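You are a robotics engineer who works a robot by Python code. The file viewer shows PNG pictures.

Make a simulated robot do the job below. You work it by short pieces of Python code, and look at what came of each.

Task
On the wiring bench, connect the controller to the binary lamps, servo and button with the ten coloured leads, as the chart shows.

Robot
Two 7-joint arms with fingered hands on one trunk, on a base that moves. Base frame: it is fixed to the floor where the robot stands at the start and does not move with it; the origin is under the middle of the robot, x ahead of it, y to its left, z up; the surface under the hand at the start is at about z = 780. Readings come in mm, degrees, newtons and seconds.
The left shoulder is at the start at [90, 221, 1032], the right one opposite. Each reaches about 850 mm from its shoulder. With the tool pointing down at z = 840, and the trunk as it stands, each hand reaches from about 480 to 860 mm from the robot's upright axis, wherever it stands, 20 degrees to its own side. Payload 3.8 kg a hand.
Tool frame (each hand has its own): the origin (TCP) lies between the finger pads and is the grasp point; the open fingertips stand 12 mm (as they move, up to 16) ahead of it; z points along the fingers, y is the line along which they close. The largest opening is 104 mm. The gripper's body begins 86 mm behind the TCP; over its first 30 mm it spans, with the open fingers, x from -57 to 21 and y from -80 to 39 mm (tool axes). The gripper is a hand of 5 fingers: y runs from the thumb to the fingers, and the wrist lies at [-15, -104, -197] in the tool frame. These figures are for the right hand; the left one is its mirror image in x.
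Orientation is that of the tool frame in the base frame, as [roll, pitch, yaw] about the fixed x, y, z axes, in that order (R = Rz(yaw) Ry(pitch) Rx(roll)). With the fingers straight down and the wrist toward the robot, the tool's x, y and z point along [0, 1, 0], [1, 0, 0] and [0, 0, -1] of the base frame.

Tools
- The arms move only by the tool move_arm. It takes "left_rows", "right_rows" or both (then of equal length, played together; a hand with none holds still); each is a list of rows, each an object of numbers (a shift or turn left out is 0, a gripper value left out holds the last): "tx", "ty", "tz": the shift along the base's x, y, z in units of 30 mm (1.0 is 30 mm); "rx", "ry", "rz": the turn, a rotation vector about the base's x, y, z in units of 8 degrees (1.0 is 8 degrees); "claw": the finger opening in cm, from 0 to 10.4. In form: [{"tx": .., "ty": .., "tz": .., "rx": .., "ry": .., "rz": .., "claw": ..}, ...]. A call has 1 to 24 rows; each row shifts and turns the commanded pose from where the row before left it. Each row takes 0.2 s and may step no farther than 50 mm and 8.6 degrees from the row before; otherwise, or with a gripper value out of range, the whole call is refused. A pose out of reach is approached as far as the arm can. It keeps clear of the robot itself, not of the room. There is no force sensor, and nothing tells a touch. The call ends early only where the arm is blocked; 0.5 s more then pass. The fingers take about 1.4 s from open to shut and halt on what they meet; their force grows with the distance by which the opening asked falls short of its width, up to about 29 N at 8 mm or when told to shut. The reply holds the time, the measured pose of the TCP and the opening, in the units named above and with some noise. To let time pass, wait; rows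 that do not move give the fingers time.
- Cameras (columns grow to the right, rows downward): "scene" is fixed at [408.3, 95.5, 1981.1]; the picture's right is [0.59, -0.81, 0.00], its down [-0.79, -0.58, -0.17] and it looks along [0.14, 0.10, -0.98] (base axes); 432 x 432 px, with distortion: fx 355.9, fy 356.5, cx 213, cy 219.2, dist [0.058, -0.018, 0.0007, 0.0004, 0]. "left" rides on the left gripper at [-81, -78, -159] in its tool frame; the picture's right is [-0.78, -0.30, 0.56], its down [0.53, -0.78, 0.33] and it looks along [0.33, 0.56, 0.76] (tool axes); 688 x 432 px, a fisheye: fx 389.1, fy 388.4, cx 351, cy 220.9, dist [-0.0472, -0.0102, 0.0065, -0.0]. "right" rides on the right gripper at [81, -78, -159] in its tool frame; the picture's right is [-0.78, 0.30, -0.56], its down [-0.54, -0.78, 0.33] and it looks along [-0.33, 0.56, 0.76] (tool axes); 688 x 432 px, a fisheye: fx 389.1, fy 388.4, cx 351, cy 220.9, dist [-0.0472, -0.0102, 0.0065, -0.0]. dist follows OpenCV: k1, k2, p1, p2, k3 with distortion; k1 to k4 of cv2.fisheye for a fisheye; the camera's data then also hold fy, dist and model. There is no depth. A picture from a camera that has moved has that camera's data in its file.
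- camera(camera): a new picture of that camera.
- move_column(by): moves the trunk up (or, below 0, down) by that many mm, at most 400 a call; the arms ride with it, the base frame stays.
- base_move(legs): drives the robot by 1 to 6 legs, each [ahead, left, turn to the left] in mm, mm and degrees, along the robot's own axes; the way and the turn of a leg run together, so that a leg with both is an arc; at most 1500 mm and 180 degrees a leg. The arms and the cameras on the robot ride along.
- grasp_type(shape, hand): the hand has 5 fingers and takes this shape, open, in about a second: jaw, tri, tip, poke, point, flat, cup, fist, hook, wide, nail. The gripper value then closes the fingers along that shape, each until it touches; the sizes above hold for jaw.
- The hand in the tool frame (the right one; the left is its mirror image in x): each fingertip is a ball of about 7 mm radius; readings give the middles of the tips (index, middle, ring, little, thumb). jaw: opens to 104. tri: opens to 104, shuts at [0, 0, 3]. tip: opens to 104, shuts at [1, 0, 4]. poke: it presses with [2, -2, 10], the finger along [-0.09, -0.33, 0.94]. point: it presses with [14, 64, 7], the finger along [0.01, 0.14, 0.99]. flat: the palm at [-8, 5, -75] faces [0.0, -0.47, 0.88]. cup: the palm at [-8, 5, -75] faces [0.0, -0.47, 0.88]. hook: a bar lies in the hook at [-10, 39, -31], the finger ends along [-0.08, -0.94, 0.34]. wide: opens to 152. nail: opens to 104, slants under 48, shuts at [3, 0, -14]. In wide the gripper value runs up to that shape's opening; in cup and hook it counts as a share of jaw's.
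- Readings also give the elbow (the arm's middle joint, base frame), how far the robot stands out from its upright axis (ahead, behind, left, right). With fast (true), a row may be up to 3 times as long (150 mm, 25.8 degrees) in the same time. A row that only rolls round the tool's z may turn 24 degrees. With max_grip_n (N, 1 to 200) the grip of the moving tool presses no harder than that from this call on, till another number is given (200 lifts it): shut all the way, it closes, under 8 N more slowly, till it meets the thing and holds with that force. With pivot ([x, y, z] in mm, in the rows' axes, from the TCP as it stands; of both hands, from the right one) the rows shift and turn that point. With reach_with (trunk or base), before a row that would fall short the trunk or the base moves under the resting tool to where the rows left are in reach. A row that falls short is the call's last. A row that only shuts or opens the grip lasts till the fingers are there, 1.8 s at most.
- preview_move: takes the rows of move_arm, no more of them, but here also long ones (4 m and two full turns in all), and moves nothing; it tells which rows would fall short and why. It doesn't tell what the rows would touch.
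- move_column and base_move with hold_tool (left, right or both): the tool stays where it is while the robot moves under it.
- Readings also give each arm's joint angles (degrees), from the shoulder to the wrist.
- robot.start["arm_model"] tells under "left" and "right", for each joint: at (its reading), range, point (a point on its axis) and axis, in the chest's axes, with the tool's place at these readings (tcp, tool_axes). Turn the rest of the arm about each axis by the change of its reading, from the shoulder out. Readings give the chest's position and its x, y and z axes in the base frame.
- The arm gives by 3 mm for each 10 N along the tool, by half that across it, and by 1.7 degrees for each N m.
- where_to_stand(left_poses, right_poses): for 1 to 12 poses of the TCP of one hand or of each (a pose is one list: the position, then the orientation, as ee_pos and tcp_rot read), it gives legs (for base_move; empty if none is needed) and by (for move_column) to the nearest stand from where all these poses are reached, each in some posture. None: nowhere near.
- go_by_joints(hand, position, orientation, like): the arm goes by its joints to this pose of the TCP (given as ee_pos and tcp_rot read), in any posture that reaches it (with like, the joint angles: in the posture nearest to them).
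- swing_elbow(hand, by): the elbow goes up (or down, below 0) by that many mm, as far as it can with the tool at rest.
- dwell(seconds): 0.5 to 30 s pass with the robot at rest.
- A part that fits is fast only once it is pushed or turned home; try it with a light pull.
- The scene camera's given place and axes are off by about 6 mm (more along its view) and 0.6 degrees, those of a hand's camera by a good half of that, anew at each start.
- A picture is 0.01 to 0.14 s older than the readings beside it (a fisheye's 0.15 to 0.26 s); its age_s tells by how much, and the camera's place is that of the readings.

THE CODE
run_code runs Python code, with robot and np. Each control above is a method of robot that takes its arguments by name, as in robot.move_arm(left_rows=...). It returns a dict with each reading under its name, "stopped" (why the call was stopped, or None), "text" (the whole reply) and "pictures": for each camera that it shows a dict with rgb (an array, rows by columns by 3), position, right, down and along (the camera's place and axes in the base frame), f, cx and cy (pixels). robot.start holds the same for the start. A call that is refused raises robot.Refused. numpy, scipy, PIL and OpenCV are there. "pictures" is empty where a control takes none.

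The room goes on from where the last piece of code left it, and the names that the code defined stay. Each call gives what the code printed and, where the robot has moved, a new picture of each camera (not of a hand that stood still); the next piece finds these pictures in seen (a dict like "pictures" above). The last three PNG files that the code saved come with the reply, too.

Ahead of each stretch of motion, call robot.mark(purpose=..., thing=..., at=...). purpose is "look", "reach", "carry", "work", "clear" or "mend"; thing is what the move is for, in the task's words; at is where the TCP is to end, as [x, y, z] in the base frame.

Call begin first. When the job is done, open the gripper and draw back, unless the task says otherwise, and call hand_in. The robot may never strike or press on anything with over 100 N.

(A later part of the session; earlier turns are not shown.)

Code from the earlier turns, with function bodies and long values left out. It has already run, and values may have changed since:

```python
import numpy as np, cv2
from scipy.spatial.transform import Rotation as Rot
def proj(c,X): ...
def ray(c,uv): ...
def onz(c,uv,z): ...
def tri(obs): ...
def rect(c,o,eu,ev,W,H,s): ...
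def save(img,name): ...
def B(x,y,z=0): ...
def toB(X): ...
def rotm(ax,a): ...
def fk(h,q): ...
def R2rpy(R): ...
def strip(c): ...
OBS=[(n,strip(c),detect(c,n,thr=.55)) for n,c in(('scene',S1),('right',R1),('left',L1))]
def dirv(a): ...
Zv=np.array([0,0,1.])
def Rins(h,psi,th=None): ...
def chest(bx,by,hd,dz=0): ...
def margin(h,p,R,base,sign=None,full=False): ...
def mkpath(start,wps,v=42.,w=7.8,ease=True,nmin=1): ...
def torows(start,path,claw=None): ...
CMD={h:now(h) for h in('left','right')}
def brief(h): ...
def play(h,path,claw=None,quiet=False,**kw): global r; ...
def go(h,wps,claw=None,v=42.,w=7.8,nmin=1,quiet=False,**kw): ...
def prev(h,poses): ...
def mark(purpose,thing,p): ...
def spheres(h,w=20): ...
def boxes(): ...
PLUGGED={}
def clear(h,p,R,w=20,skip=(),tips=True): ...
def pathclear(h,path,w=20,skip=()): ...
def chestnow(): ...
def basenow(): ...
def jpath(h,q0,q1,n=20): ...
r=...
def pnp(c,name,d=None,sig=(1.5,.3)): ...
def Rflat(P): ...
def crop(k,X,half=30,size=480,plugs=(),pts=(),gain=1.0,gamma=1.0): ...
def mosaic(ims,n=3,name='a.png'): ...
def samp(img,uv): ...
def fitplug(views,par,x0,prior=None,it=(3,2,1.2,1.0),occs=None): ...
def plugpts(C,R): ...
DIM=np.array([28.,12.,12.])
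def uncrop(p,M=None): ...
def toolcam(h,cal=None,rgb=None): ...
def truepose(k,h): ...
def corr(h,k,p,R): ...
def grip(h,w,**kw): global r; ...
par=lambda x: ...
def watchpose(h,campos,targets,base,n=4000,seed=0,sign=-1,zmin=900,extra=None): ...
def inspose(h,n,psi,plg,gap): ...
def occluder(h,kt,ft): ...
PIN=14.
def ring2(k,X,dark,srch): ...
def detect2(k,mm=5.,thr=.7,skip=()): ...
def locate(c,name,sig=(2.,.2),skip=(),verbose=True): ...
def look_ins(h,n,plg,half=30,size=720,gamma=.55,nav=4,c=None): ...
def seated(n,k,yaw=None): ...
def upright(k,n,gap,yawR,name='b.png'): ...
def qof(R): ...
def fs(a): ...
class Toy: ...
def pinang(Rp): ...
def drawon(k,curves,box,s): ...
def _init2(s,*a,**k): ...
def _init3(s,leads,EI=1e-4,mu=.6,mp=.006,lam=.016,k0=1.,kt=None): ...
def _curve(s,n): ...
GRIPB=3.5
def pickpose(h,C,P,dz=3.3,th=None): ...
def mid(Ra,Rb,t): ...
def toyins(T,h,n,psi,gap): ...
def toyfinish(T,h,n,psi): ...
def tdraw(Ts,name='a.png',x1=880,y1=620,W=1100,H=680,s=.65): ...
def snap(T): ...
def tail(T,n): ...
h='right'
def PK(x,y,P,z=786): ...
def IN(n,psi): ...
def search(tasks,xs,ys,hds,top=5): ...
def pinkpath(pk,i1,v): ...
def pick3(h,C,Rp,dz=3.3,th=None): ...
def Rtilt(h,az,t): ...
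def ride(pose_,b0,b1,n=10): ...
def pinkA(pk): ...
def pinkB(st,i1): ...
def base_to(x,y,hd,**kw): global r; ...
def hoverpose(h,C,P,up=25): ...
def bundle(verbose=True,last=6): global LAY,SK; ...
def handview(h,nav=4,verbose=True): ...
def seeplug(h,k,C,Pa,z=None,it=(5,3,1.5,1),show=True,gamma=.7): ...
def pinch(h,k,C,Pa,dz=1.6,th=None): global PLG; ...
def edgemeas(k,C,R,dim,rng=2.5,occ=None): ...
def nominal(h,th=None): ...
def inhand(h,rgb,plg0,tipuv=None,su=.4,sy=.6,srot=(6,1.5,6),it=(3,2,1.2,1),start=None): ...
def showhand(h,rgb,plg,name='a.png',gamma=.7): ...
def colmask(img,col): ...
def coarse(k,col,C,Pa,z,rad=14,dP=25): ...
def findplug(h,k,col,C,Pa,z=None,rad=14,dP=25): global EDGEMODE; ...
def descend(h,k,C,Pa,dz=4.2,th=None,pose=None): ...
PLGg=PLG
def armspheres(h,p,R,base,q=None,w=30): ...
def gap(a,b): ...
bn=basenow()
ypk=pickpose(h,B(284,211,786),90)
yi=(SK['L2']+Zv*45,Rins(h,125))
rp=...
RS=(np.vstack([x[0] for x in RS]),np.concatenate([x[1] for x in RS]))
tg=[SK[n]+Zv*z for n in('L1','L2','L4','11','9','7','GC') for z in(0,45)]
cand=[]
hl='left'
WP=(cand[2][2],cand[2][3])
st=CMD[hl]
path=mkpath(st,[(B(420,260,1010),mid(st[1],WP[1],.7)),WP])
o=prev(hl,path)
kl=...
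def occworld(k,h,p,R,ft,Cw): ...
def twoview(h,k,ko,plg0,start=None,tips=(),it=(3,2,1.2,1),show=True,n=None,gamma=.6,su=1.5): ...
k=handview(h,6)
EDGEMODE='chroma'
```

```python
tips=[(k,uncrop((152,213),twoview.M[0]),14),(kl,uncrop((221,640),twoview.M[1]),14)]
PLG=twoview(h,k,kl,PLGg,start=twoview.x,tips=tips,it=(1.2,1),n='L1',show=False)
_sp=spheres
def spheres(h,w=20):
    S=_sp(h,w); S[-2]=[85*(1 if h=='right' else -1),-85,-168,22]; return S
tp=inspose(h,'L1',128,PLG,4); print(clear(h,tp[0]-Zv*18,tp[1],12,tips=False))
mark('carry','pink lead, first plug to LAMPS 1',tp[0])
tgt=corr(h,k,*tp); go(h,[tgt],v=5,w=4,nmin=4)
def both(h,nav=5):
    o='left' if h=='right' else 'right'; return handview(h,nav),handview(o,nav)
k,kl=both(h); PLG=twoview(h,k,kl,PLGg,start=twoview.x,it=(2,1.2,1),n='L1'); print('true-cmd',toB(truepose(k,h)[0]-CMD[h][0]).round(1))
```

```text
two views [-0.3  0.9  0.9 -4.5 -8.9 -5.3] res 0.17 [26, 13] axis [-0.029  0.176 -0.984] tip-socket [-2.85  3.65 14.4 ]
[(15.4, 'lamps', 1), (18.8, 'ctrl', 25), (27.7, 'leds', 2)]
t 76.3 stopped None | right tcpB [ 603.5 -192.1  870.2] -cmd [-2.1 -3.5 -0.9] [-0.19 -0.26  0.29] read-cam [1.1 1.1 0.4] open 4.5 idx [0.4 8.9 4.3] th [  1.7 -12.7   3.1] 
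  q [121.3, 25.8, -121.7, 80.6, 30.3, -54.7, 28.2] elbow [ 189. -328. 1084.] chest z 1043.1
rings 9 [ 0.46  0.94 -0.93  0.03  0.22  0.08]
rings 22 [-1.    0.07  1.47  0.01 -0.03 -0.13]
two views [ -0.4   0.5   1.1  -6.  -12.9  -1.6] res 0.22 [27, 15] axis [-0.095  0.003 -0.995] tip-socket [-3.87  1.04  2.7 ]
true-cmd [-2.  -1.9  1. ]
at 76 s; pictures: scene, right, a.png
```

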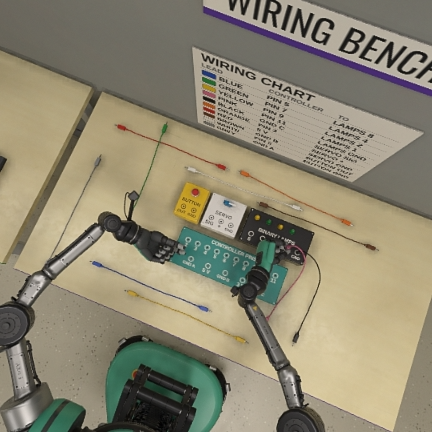

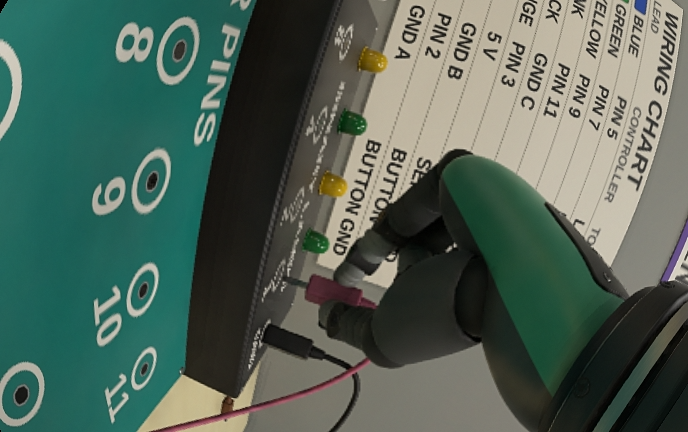

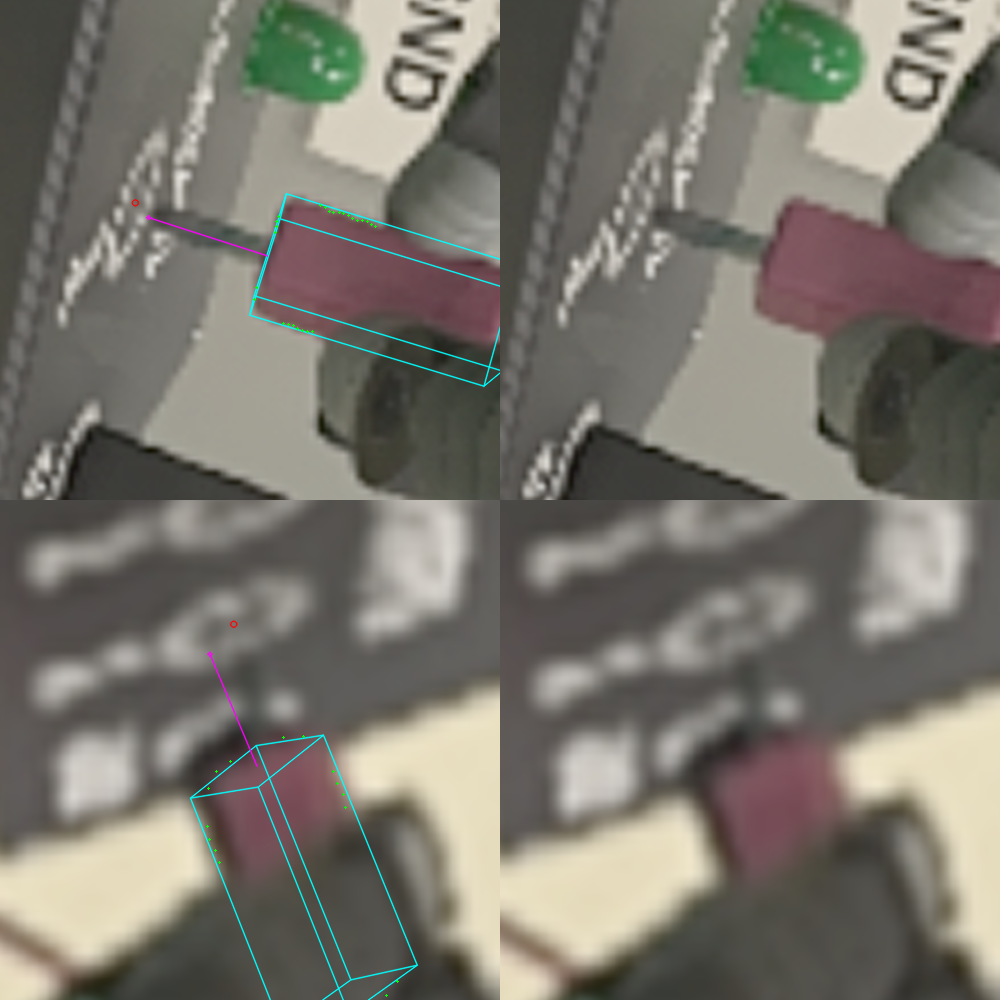

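```python
def sideview(k,X,W=44,z0=-8,z1=42,s=14,gain=None,gamma=.6):
    "picture of the upright plane through X that faces camera k; returns image and the plane's rightward direction"
    d=X-k['position']; d[2]=0; d/=np.linalg.norm(d); rt=np.cross(d,Zv)
    im=rect(k,X-rt*W/2+Zv*z1,rt,-Zv,W,z1-z0,s); im=(255*(im/255.)**gamma).astype(np.uint8)
    for z in range(0,z1,5): cv2.line(im,(0,int((z1-z)*s)),(10 if z%10 else 20,int((z1-z)*s)),(255,0,0),1)
    for z in np.arange(z0,z1,2.): cv2.line(im,(int(W/2*s),int((z1-z)*s)),(int(W/2*s),int((z1-z)*s)-6),(255,255,0),1)
    sideview.par=(X,rt,W,z1,s); return im,rt
def svpoint(k,par,uv): X,rt,W,z1,s=par; return proj(k,X+rt*(uv[0]/s-W/2)+Zv*(z1-uv[1]/s))
kl=handview('left',12)
a1,rt1=sideview(k,SK['L1']); SV1=sideview.par; a2,rt2=sideview(kl,SK['L1']); SV2=sideview.par; print(toB(rt1).round(2),toB(rt2).round(2))
a2=np.clip((a2.astype(float)-40)*1.7,0,255).astype(np.uint8)
save(np.hstack([a1,a2]),'a.png')
```

```text
rings 22 [-1.    0.06  1.46  0.01 -0.03 -0.13]
[-0.5  -0.87  0.  ] [-0.99 -0.12  0.  ]
at 76 s; pictures: a.png
```

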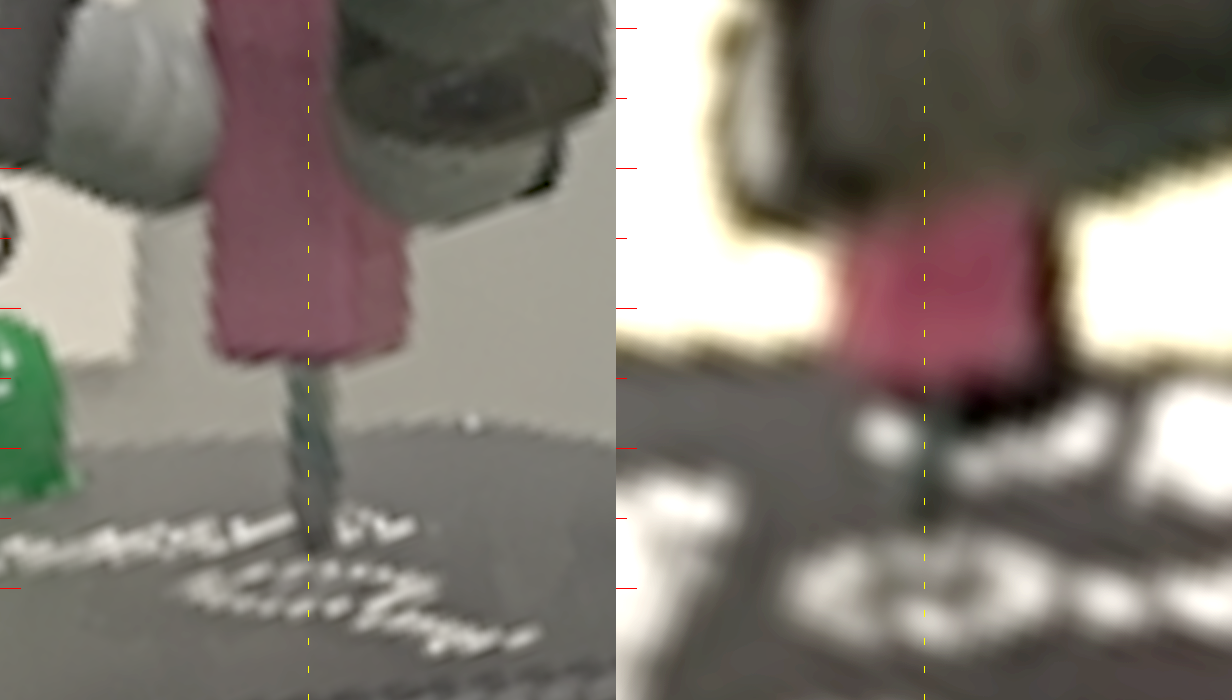

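```python
def views(h,n,other=True,nav=6,z0=-8,z1=42,W=44,s=12,gam=.6,boost=True,name='a.png'):
    global k,ko,SV
    o='left' if h=='right' else 'right'; k=handview(h,nav); ims=[]; SV=[]
    for kk in([k,handview(o,nav+4)] if other else [k]):
        im,rt=sideview(kk,SK[n],W,z0,z1,s,gamma=gam); SV.append((kk,sideview.par,rt))
        if boost and kk is not k: im=np.clip((im.astype(float)-30)*1.4,0,255).astype(np.uint8); ko=kk
        ims.append(im)
    save(np.hstack(ims),name); print('right dirs',[toB(x[2]).round(2)[:2] for x in SV],'true-cmd',toB(truepose(k,h)[0]-CMD[h][0]).round(1))
def offs(a,b):
    A=np.array([SV[0][2][:2],SV[1][2][:2]]); return np.r_[np.linalg.solve(A,[a,b]),0]
def enter(h,d,gap,depth=3.8):
    p,R=CMD[h]; T=gap+depth; zs=[z for z in np.arange(T-1.5,1.5,-3.5)][::-1]+[T]
    play(h,[(p+d*min(1,z/max(gap-1,1))-Zv*z,R) for z in zs])
def press(h,psi,dist=10.5,over=5.,rad=1.5,n=12,bias=None):
    p,R=CMD[h]; path=[]; b=np.zeros(3) if bias is None else bias
    for i in range(1,n+1):
        t=i/n; path.append((p+b*min(1,3*t)+dirv(psi+180+45*i)*rad*min(1,i/2)*(i<n)+dirv(psi+135)*1.5*t-Zv*(dist+over)*t,R))
    press.p0=p+b; play(h,path)
mark('work','pink lead, plug into LAMPS 1',CMD[h][0]-Zv*17)
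enter(h,B(0,0.6,0),2.7); views(h,'L1')
```

```text
t 77.2 stopped None | right tcpB [ 603.8 -191.1  864.7] -cmd [-1.9 -3.2  0.1] [-0.23 -0.34  0.16] read-cam [2.9 1.7 0.3] open 4.5 idx [0.4 8.9 4.3] th [  1.7 -12.7   3.1] 
  q [120.6, 25.5, -121.6, 80.1, 29.6, -54.6, 28.7] elbow [ 188. -326. 1082.] chest z 1043.1
rings 7 [ 0.42  0.74 -0.49  0.    0.31 -0.02]
rings 22 [-0.99  0.02  1.3   0.   -0.03 -0.13]
right dirs [array([-0.5 , -0.86]), array([-0.99, -0.12])] true-cmd [-1.4 -1.6  1.7]
at 77 s; pictures: scene, right, a.png
```

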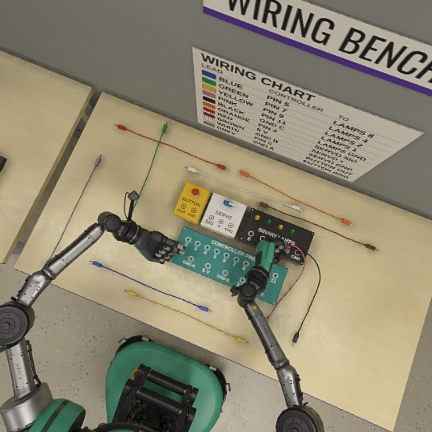

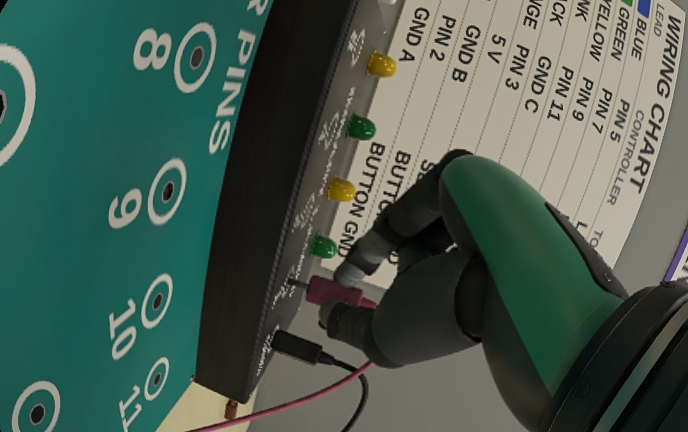

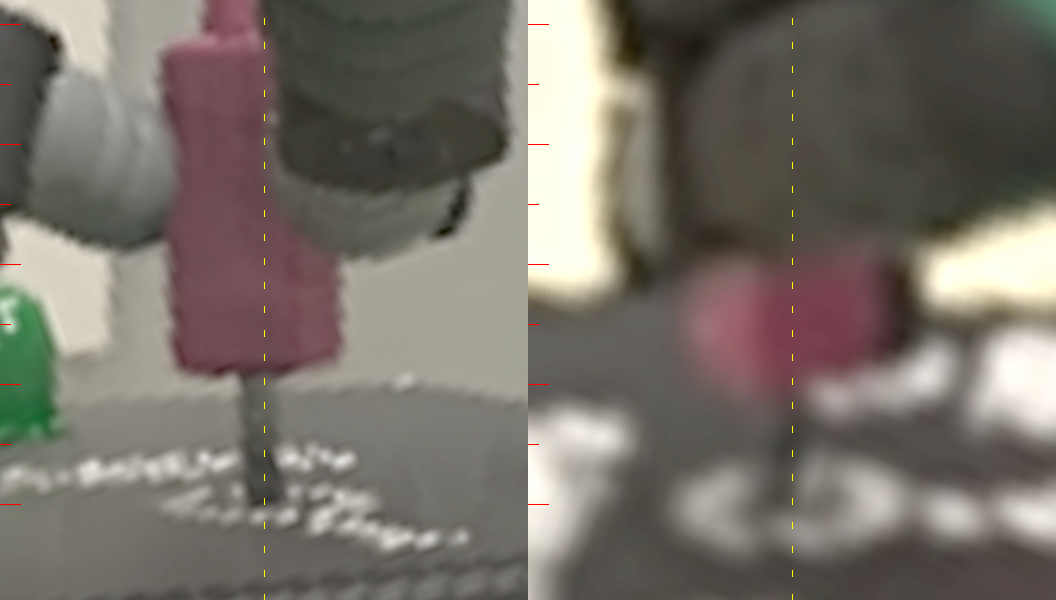

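```python
press(h,128,dist=11,over=5,bias=SV[0][2]*0.7); views(h,'L1')
```

```text
t 79.8 stopped None | right tcpB [ 602.3 -191.   856.6] -cmd [-2.8 -0.9  8.1] [-0.24 -0.96  0.27] read-cam [ 2.6  0.7 -1. ] open 5.8 idx [0.4 8.9 4.3] th [ -0.4 -11.1   3.6] 
  q [119.1, 25.6, -121.4, 80.0, 27.4, -54.9, 30.0] elbow [ 193. -328. 1077.] chest z 1042.0
rings 4 [ 4.33  0.86 -0.04  0.11  0.09 -0.13]
rings 22 [-1.51  0.84  1.38  0.03 -0.04 -0.14]
right dirs [array([-0.5 , -0.86]), array([-0.99, -0.12])] true-cmd [-0.8  0.5  8.7]
at 80 s; pictures: scene, right, a.png
```

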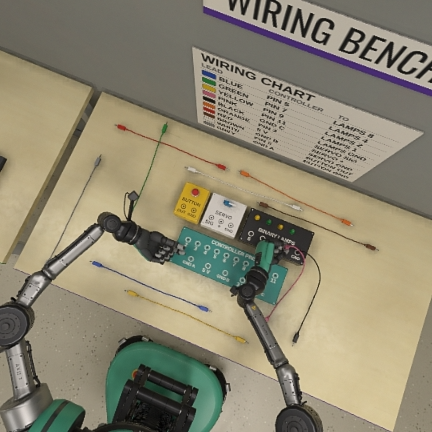

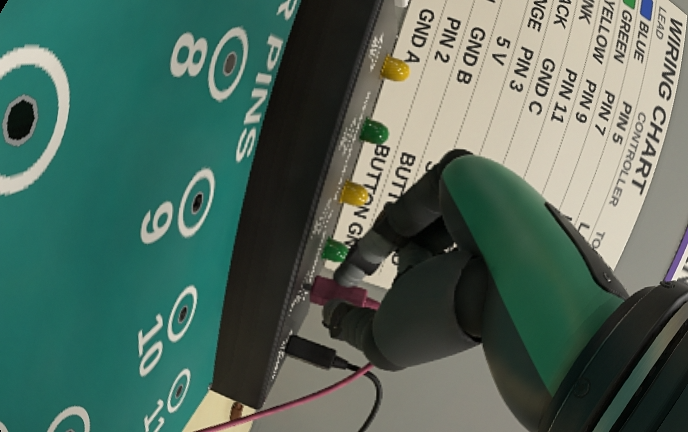

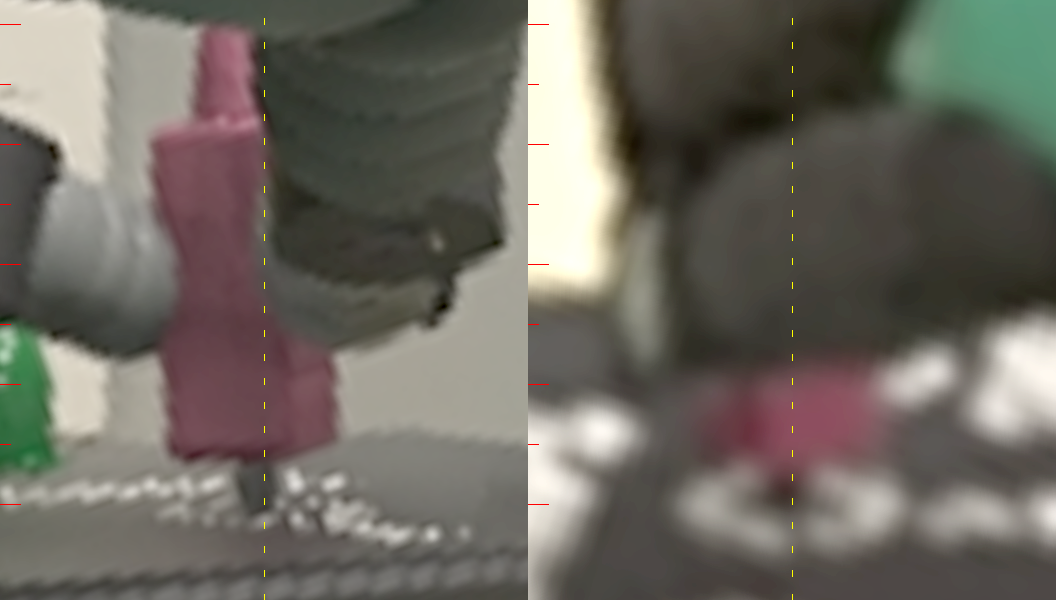

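```python
p,R=CMD[h]; b=SV[0][2]*1.8; path=[]
for i in range(1,9):
    path.append((p+b*min(1,i/2)+dirv(240+45*(i-1))*1.5*(i<8)*min(1,i/2)-Zv*max(0,.5*(i-2))+Zv*(1.0 if i<3 else 0),R))
play(h,path); views(h,'L1')
```

```text
t 81.7 stopped None | right tcpB [ 603.4 -192.   853. ] -cmd [-0.8 -0.4  7.5] [ 0.01 -0.66  0.12] read-cam [ 0.4  0.3 -0.1] open 5.1 idx [0.4 8.9 4.3] th [  1.1 -12.8   3.7] 
  q [118.6, 25.7, -121.2, 79.7, 27.3, -54.8, 30.1] elbow [ 193. -329. 1073.] chest z 1041.9
rings 4 [ 3.94  0.76 -0.77 -0.01  0.01  0.  ]
rings 22 [-1.25  0.41  1.21  0.01 -0.03 -0.16]
right dirs [array([-0.5 , -0.87]), array([-0.99, -0.12])] true-cmd [-0.8  0.5  7.8]
at 82 s; pictures: scene, right, a.png
```

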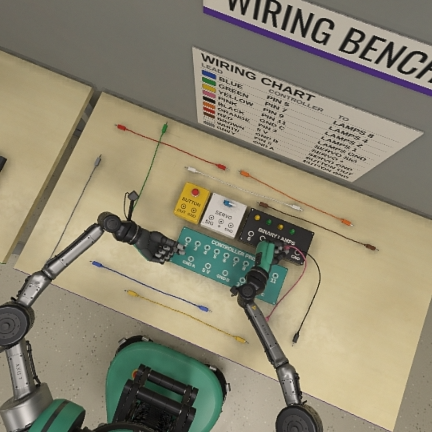

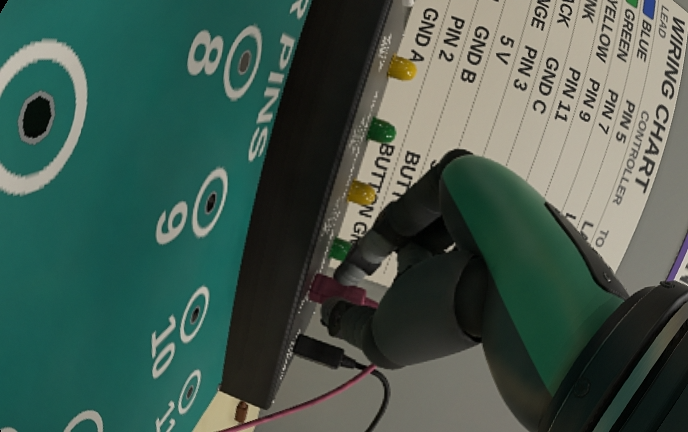

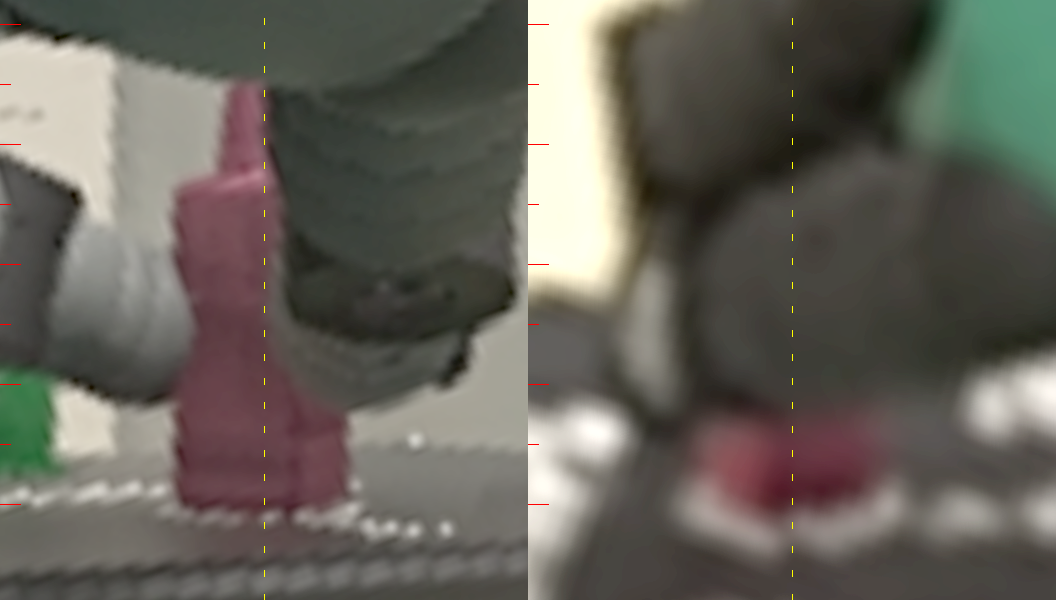

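```python
def pull(h,up=None):
    e=truepose(k,h)[0]-CMD[h][0]; p,R=CMD[h]; d=dirv(75)*2.2 if h=='right' else np.zeros(3); up=e[2]+3.3 if up is None else up
    play(h,[(p+d*.5+Zv*up*.5,R),(p+d+Zv*(up-1.5),R),(p+d+Zv*up,R)])
pull(h); views(h,'L1',other=False,name='b.png',s=9)
kl=handview('left',4); C=onz(kl,np.array([387.,259.]),786); print(toB(C))
C,Pa=coarse(kl,'pink',C,170,786,14,35); print(toB(C),Pa); save(crop(kl,C,60,400,plugs=[(C,Rflat(Pa))]),'a.png')
```

```text
t 82.7 stopped None | right tcpB [ 603.5 -192.5  854.7] -cmd [-1.3 -3.  -1.9] [ 0.07 -0.05 -0.17] read-cam [2.4 0.9 2.2] open 7.2 idx [1.8 8.4 3.5] th [  2.9 -13.    3.9] 
  q [120.5, 25.3, -122.3, 80.0, 29.5, -54.7, 29.8] elbow [ 194. -328. 1080.] chest z 1040.4
rings 4 [ 0.23  0.32 -0.08  0.05  0.02  0.02]
right dirs [array([-0.5 , -0.87])] true-cmd [-0.7 -1.6 -0.7]
rings 22 [-1.03 -0.06  1.2   0.01 -0.05 -0.17]
[ 364.14643213 -228.97879742  786.        ]
[ 365.14643213 -223.97879742  786.        ] 175.0
at 83 s; pictures: scene, b.png, a.png
```

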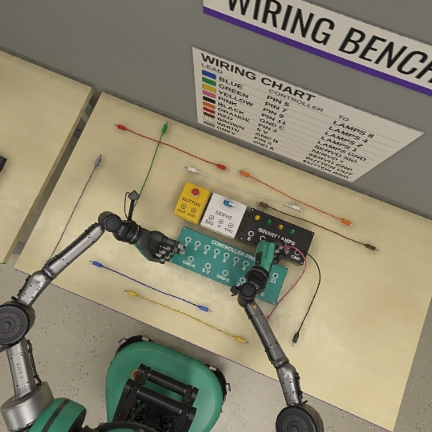

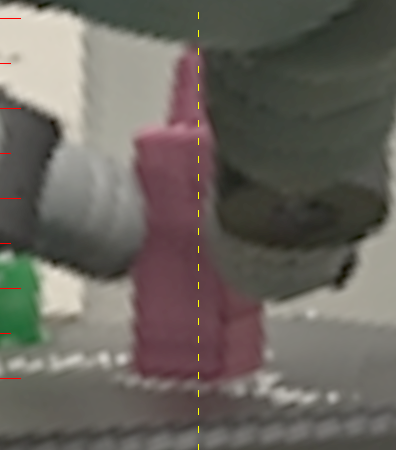

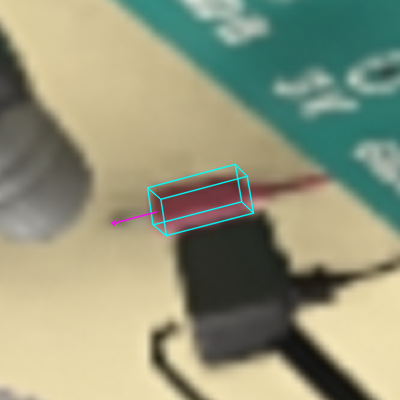

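```python
PLUGGED['L1']='pink'
def release(h,n,w=30):
    r_=grip(h,w)
def retreat(h,d=35): p,R=CMD[h]; return (p-R[:,2]*d+Zv*4,R)
for th in(0,8,15,36): print(th,clear(h,*pickpose(h,C,Pa,2,th),30,tips=False)[:2])
def hoverpose(h,C,P,up=25,th=None):
    p,R=pickpose(h,C,P,4.,th); return p+Zv*up-R[:,1]*up*.28,R
hv=hoverpose(h,C,Pa,32,5); rt=retreat(h)
path=mkpath(CMD[h],[rt,(B(480,-150,915),mid(rt[1],hv[1],.45)),(hv[0]+B(-5,10,40),mid(rt[1],hv[1],.92)),hv]); print(len(path),pathclear(h,path,30,skip=('L1',)),pathclear(h,path[3:],30)); o=prev(h,path)
LS=armspheres('left',*CMD['left'],bn,r['left_joint angles']); print(min(gap(armspheres(h,p,R,bn),LS) for p,R in path))
mark('clear','pink lead, plug in LAMPS 1',rt[0]); grip(h,30)
mark('reach','pink lead, second plug',pickpose(h,C,Pa,2,5)[0]); play(h,path)
k=handview(h); C,Pa=findplug(h,k,'pink',C,Pa)
```

```text
0 [(9.8, 'ctrl', 15), (15.1, 'table', 1)]
8 [(1.6, 'ctrl', 15), (15.1, 'table', 1)]
15 [(-4.5, 'ctrl', 15), (14.9, 'table', 6)]
36 [(-10.9, 'ctrl', 15), (7.2, 'table', 15)]
13 (22.2, 'lamps', 0, 0) (34.5, 'table', 5, 9)
every row is in reach
157.9468951039599
t 84.5 stopped None | right tcpB [ 603.4 -191.5  856.6] -cmd [-1.4 -2.   0. ] [ 0.07 -0.09 -0.07] read-cam [ 0.7  1.3 -0.7] open 31.9 idx [ 0.  21.7  3.7] th [ -1.1 -22.7   3.3] 
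  q [120.6, 25.3, -122.3, 80.2, 29.5, -54.8, 29.8] elbow [ 191. -325. 1082.] chest z 1041.0
t 87.6 stopped None | right tcpB [ 367.6 -232.6  823.9] -cmd [-1.2  0.2 -0.6] [-0.14 -0.13 -0.2 ] read-cam [ 0.7 -1.5  0.8] open 31.8 idx [ 0.  21.7  3.7] th [ -1.1 -22.7   3.3] 
  q [118.3, 60.6, -106.8, 89.4, 131.2, -69.1, -64.3] elbow [  88. -465. 1057.] chest z 1039.9
rings 12 [-0.38 -1.24 -0.38  0.02  0.14  0.18]
plug [ 365.9 -223.2  162.3] [0.09 0.06 0.58] 0.28 76
at 88 s; pictures: scene, right, a.png
```

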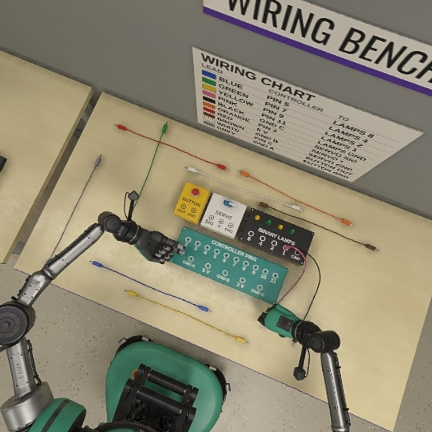

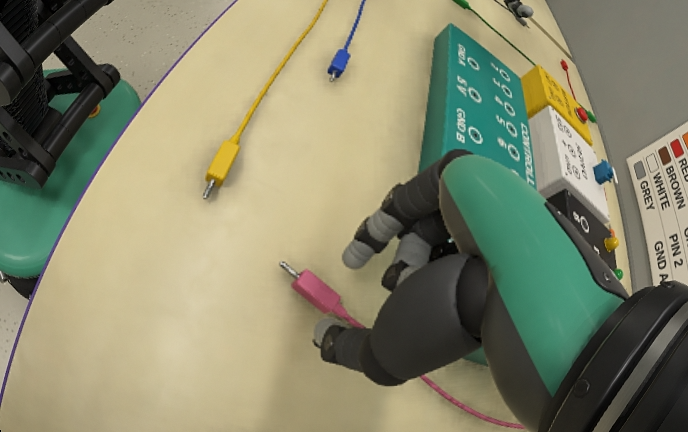

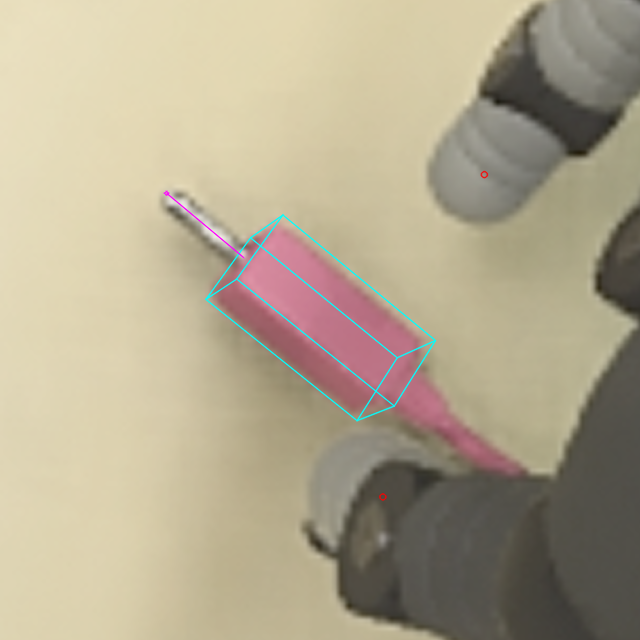

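```python
print(clear(h,*pickpose(h,C,Pa,3.5,0),30,tips=False)[:2])
descend(h,k,C,Pa,dz=4.0,th=0)
grip(h,0,max_grip_n=10)
C2=B(334,-226,786); st=CMD[h]; Rz=rotm([0,0,1],np.radians(178-Pa)); tg_=(C2+Rz@(st[0]-C)+Zv*1.,Rz@st[1])
mark('carry','pink lead, second plug (slide it clear of the controller)',tg_[0])
go(h,[tg_],v=12,w=6)
grip(h,31)
hv=hoverpose(h,C2,178,14); mark('reach','pink lead, second plug',pickpose(h,C2,178)[0])
go(h,[(tg_[0]+Zv*8,mid(tg_[1],hv[1],.15)),hv],w=7.8)
k=handview(h); C,Pa=findplug(h,k,'pink',C2,178); print(clear(h,*pickpose(h,C,Pa,4),30,tips=False)[:2])
```

```text
[(8.4, 'ctrl', 15), (16.6, 'table', 1)]
t 89.1 stopped None | right tcpB [ 370.6 -228.5  792.1] -cmd [-0.7 -3.5 -0. ] [ 0.03 -0.13 -0.1 ] read-cam [2.  1.4 0.9] open 31.8 idx [ 0.  21.7  3.7] th [ -1.1 -22.7   3.3] 
  q [117.2, 65.3, -110.0, 98.9, 121.8, -53.1, -52.4] elbow [  67. -479. 1050.] chest z 1042.7
t 91.1 stopped None | right tcpB [ 370.5 -228.4  792.3] -cmd [-0.8 -3.4  0.2] [ 0.02 -0.13 -0.11] read-cam [2.  1.3 0.8] open 11.3 idx [1.1 9.  3. ] th [  0.  -12.3   1.3] 
  q [117.2, 65.3, -110.0, 98.9, 121.8, -53.1, -52.4] elbow [  67. -479. 1050.] chest z 1042.7
t 92.3 stopped None | right tcpB [ 338.2 -227.9  793.9] -cmd [-1.5 -1.7  0.8] [-0.17 -0.22 -0.17] read-cam [ 0.5 -1.4  0.1] open 10.3 idx [0.3 9.7 3.8] th [  0.  -12.3   1.3] 
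  q [115.0, 66.6, -107.1, 99.9, 125.7, -62.3, -67.0] elbow [  62. -480. 1047.] chest z 1042.7
t 94.1 stopped None | right tcpB [ 338.3 -227.8  794.1] -cmd [-1.5 -1.6  1. ] [-0.19 -0.12 -0.24] read-cam [ 0.5 -1.4  0.1] open 31.9 idx [-0.1 22.4  4.4] th [  0.7 -23.1   1.2] 
  q [115.1, 66.5, -107.1, 99.9, 125.7, -62.3, -66.9] elbow [  61. -481. 1049.] chest z 1042.7
t 95.8 stopped None | right tcpB [ 338.  -230.7  806.6] -cmd [-1.4 -1.1  0.9] [-0.01 -0.32  0.05] read-cam [ 1.4 -1.   0.4] open 31.9 idx [-0.1 22.4  4.4] th [  0.7 -23.1   1.2] 
  q [109.2, 44.4, -108.3, 63.6, 145.7, -94.4, -62.2] elbow [ 149. -409. 1031.] chest z 1042.4
rings 16 [-1.22 -0.36  1.04  0.11  0.22  0.05]
plug [ 333.8 -228.8  170.8] [0.13 0.05 0.48] 0.24 55
[(-2.3, 'ctrl', 17), (9.2, 'table', 15)]
at 96 s; pictures: scene, right, a.png
```

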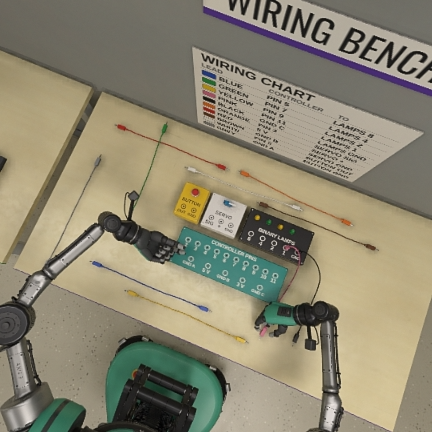

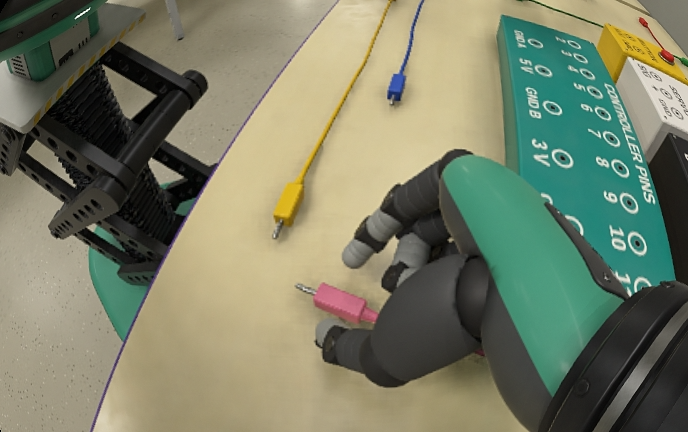

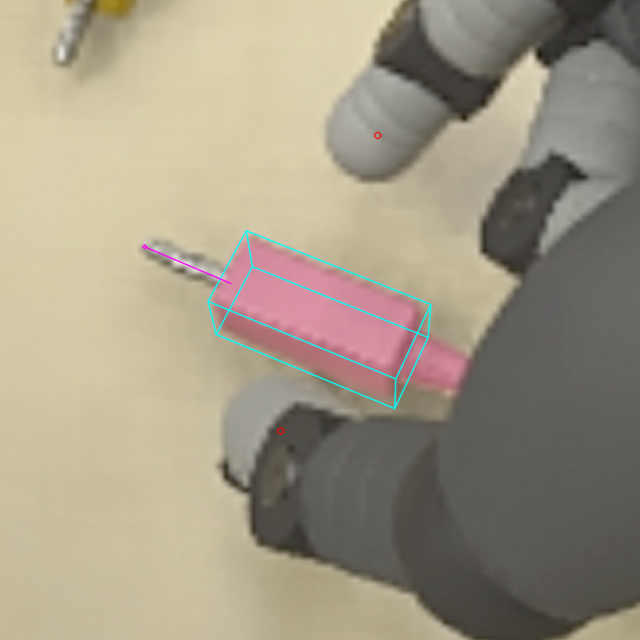

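```python
th=32; print(clear(h,*pickpose(h,C,Pa,4,th),30,tips=False)[:2])
descend(h,k,C,Pa,dz=4.2,th=th); grip(h,0,max_grip_n=20)
def grasped(h,th=None,col='pink'):
    global PLGg,PLG,k,EDGEMODE
    EDGEMODE='rgb' if col in('black','grey') else 'chroma'
    k=handview(h); PLG=PLGg=inhand(h,k['rgb'],nominal(h,th),srot=(3,1,6)); p,R=truepose(k,h); ft=np.array(r[h+'_fingertips']); print('plug',toB(p+R@PLG[0]).round(1),'tips z',(p+R@ft[0])[2].round(1),(p+R@ft[4])[2].round(1))
    kt=toolcam(h,rgb=k['rgb']); save(crop(kt,PLG[0]+PLG[1][:,0]*4,30,480,plugs=[PLG],gamma=.7),'a.png')
grasped(h,th)
```

```text
[(3.6, 'ctrl', 17), (13.1, 'table', 13)]
t 97.0 stopped None | right tcpB [ 339.2 -232.   792.2] -cmd [-1.6 -2.3  0.2] [ 0.1  -0.1   0.17] read-cam [1.7 0.3 1.9] open 31.9 idx [-0.1 22.4  4.4] th [  0.7 -23.1   1.2] 
  q [108.9, 50.0, -107.5, 70.5, 144.0, -85.6, -59.0] elbow [ 132. -429. 1028.] chest z 1042.4
t 98.8 stopped None | right tcpB [ 339.2 -231.9  792.3] -cmd [-1.6 -2.2  0.3] [ 0.1  -0.11  0.2 ] read-cam [1.7 0.3 1.7] open 5.3 idx [1.6 8.8 4.1] th [ -0.7 -11.8   3.4] 
  q [108.9, 50.0, -107.5, 70.5, 143.9, -85.6, -59.0] elbow [ 132. -429. 1028.] chest z 1042.4
rings 19 [-0.89 -0.81  0.06  0.13  0.03  0.06]
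inhand [-0.3  0.5 -0.  -7.9 -0.   7.7] res 0.18 31
plug [ 333.7 -230.   786.9] tips z 790.1 789.5
at 99 s; pictures: scene, right, a.png
```

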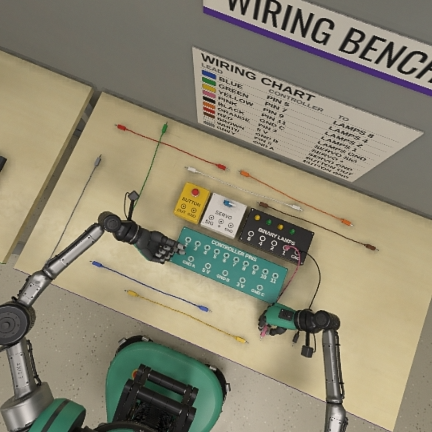

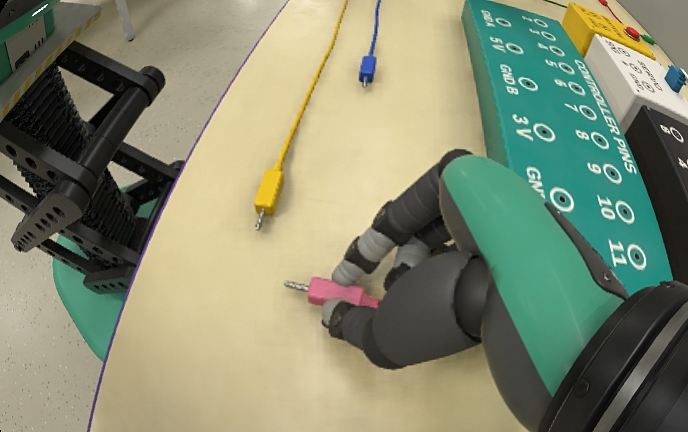

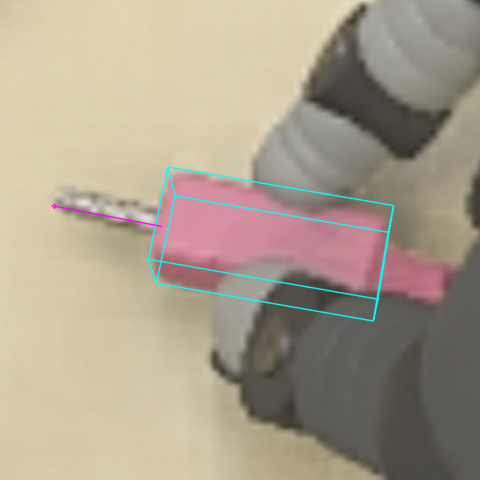

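```python
def soften(plg,th=None,f=.6):
    n=nominal(h,th); return plg[0],mid(n[1],plg[1],f)
PLG=soften(PLGg,th); i2=inspose(h,'11',145,PLG,8); st=CMD[h]
path=mkpath(st,[(st[0]+B(0,0,45),mid(st[1],i2[1],.08)),(i2[0]+B(-55,5,32),mid(st[1],i2[1],.75)),i2]); print(len(path),pathclear(h,path[2:],12),clear(h,i2[0]-Zv*22,i2[1],12,tips=False)); o=prev(h,path)
mark('carry','pink lead, second plug to PIN 11',i2[0]); play(h,path)
views(h,'11',z1=46)
```

```text
14 (31.6, 'ctrl', 5, 11) [(16.4, 'ctrl', 6), (43.8, 'table', 25), (54.3, 'lamps', 11)]
every row is in reach
t 102.3 stopped None | right tcpB [ 506.3 -197.   857.3] -cmd [-1.1 -1.7  0.2] [ 0.29 -0.25  0.16] read-cam [0.7 1.8 1.5] open 4.8 idx [0.7 9.1 4.6] th [  3.7 -11.3   3.2] 
  q [115.2, 54.8, -110.8, 112.1, 16.0, -45.7, 23.9] elbow [ 109. -445. 1052.] chest z 1041.8
rings 7 [ 2.5   0.53 -1.67  0.2  -0.02 -0.04]
rings 22 [-1.36  0.85  0.87 -0.05 -0.01 -0.13]
right dirs [array([-0.2 , -0.98]), array([-1.  ,  0.08])] true-cmd [-1.9 -0.2  2.6]
at 102 s; pictures: scene, right, a.png
```

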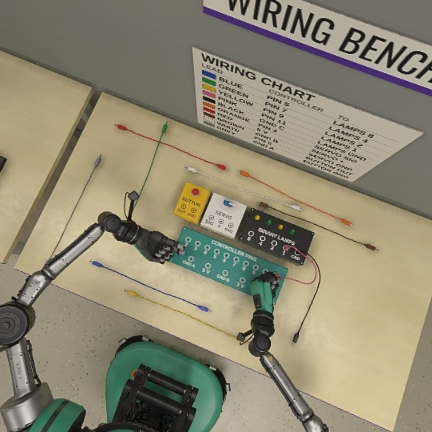

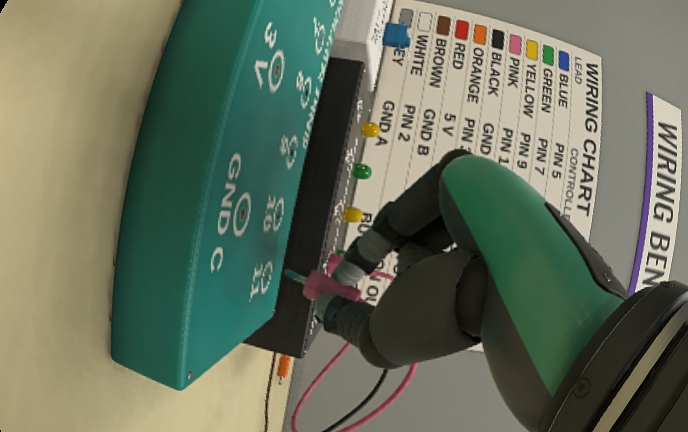

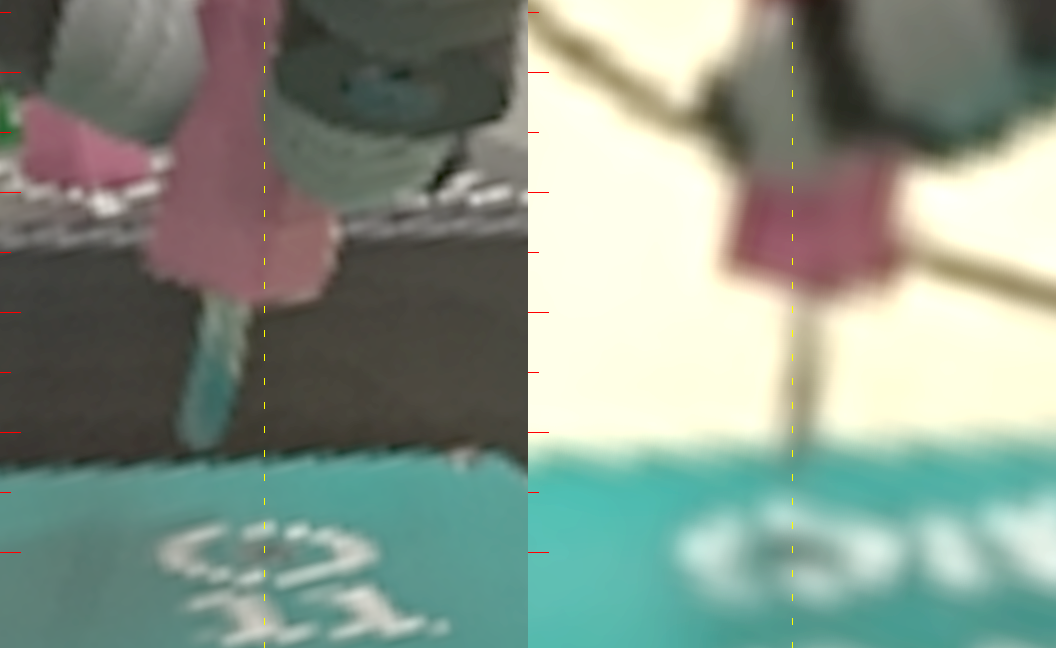

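```python
def pin3(t1,b1,t2,b2,n,off=528):
    (k1,p1,r1),(k2,p2,r2)=SV
    tip,e=tri([(k1,svpoint(k1,p1,t1)),(k2,svpoint(k2,p2,(t2[0]-off,t2[1])))])
    # lateral place from both, height from the nearer camera
    def plane(k,p,a,b): u=ray(k,svpoint(k,p,a)); v=ray(k,svpoint(k,p,b)); m=np.cross(u,v); return m/np.linalg.norm(m)
    n1=plane(k1,p1,t1,b1); n2=plane(k2,p2,(t2[0]-off,t2[1]),(b2[0]-off,b2[1])); ax=np.cross(n1,n2); ax/=np.linalg.norm(ax); ax*=-np.sign(ax[2])
    u=ray(k1,svpoint(k1,p1,t1)); tip=k1['position']+u*((k2['position']-k1['position'])@n2)/(u@n2)
    print('tip-socket',toB(tip-SK[n]).round(2),'axis',toB(ax).round(3),'tilt',np.degrees(np.arccos(-ax[2])).round(1)); return tip,ax
def aim(h,n,tip,ax,gap,f=1.):
    p,R=CMD[h]; pt=truepose(SV[0][0],h)[0]; Q=Rot.from_rotvec(Rot.align_vectors([-Zv],[ax])[0].as_rotvec()*f).as_matrix()
    ptn=SK[n]+Zv*gap+Q@(pt-tip); go(h,[(p+ptn-pt,Q@R)],v=4,w=3,nmin=3)
tip,ax=pin3((200,449),(229,300),(794,470),(808,295),'11'); aim(h,'11',tip,ax,3.5,.75); views(h,'11')
```

```text
tip-socket [0.24 5.37 8.77] axis [ 0.097  0.174 -0.98 ] tilt 11.5
t 103.6 stopped None | right tcpB [ 509.6 -197.1  852.3] -cmd [-0.2 -1.   0.1] [ 0.13 -0.37  0.27] read-cam [ 1.8 -0.2  0.6] open 4.8 idx [0.7 9.1 4.6] th [  3.5 -10.9   3. ] 
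  q [118.2, 50.9, -113.2, 109.6, 24.6, -48.7, 14.6] elbow [ 124. -436. 1062.] chest z 1041.7
rings 7 [ 0.47  1.01 -1.03  0.13  0.38  0.25]
rings 21 [-1.38  0.74  1.02 -0.05 -0.02 -0.13]
right dirs [array([-0.21, -0.98]), array([-1.  ,  0.08])] true-cmd [-0.7 -0.5  2. ]
at 104 s; pictures: scene, right, a.png
```

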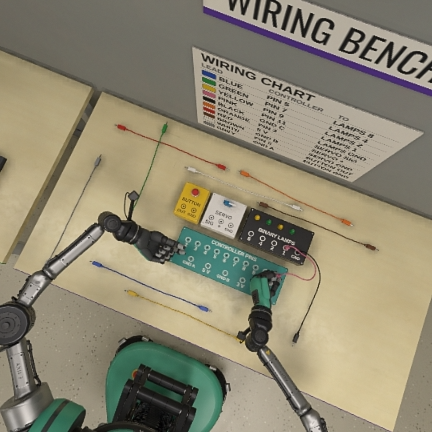

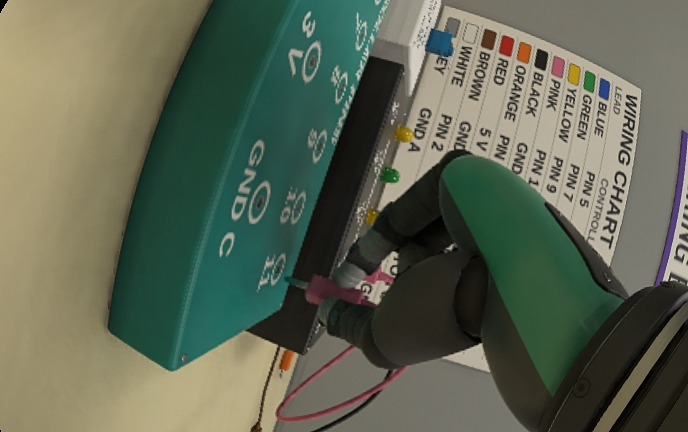

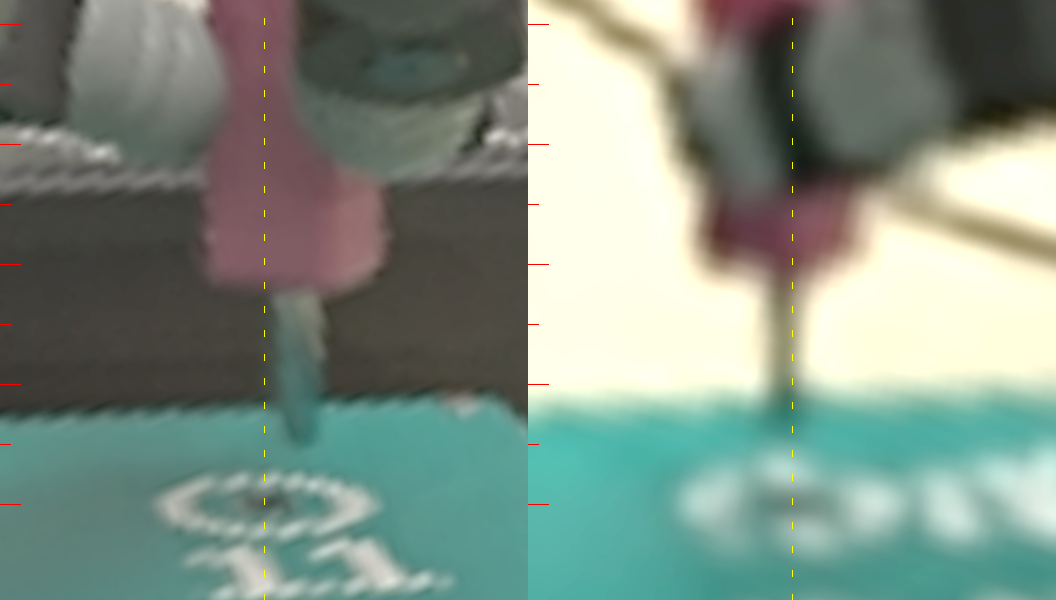

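```python
d=-offs(3.1,-0.9); print(toB(d).round(1)); p,R=CMD[h]; play(h,[(p+d*.6-Zv*1.2,R),(p+d-Zv*2.8,R)]); views(h,'11',z1=32,z0=-6)
```

```text
[-0.6  3.3 -0. ]
t 104.7 stopped None | right tcpB [ 508.6 -195.6  851. ] -cmd [-0.5 -2.8  1.6] [ 0.4  -0.46  0.22] read-cam [ 0.2  1.5 -0.5] open 5.4 idx [0.8 9.  3.5] th [  0.8 -12.6   3.5] 
  q [117.7, 50.5, -113.0, 109.6, 24.0, -49.1, 15.2] elbow [ 125. -433. 1059.] chest z 1041.7
rings 7 [ 0.78  1.09 -0.63  0.12  0.38  0.16]
rings 21 [-1.3   0.48  1.02 -0.07 -0.02 -0.13]
right dirs [array([-0.22, -0.98]), array([-1.  ,  0.08])] true-cmd [-0.5 -1.4  2.9]
at 105 s; pictures: scene, right, a.png
```

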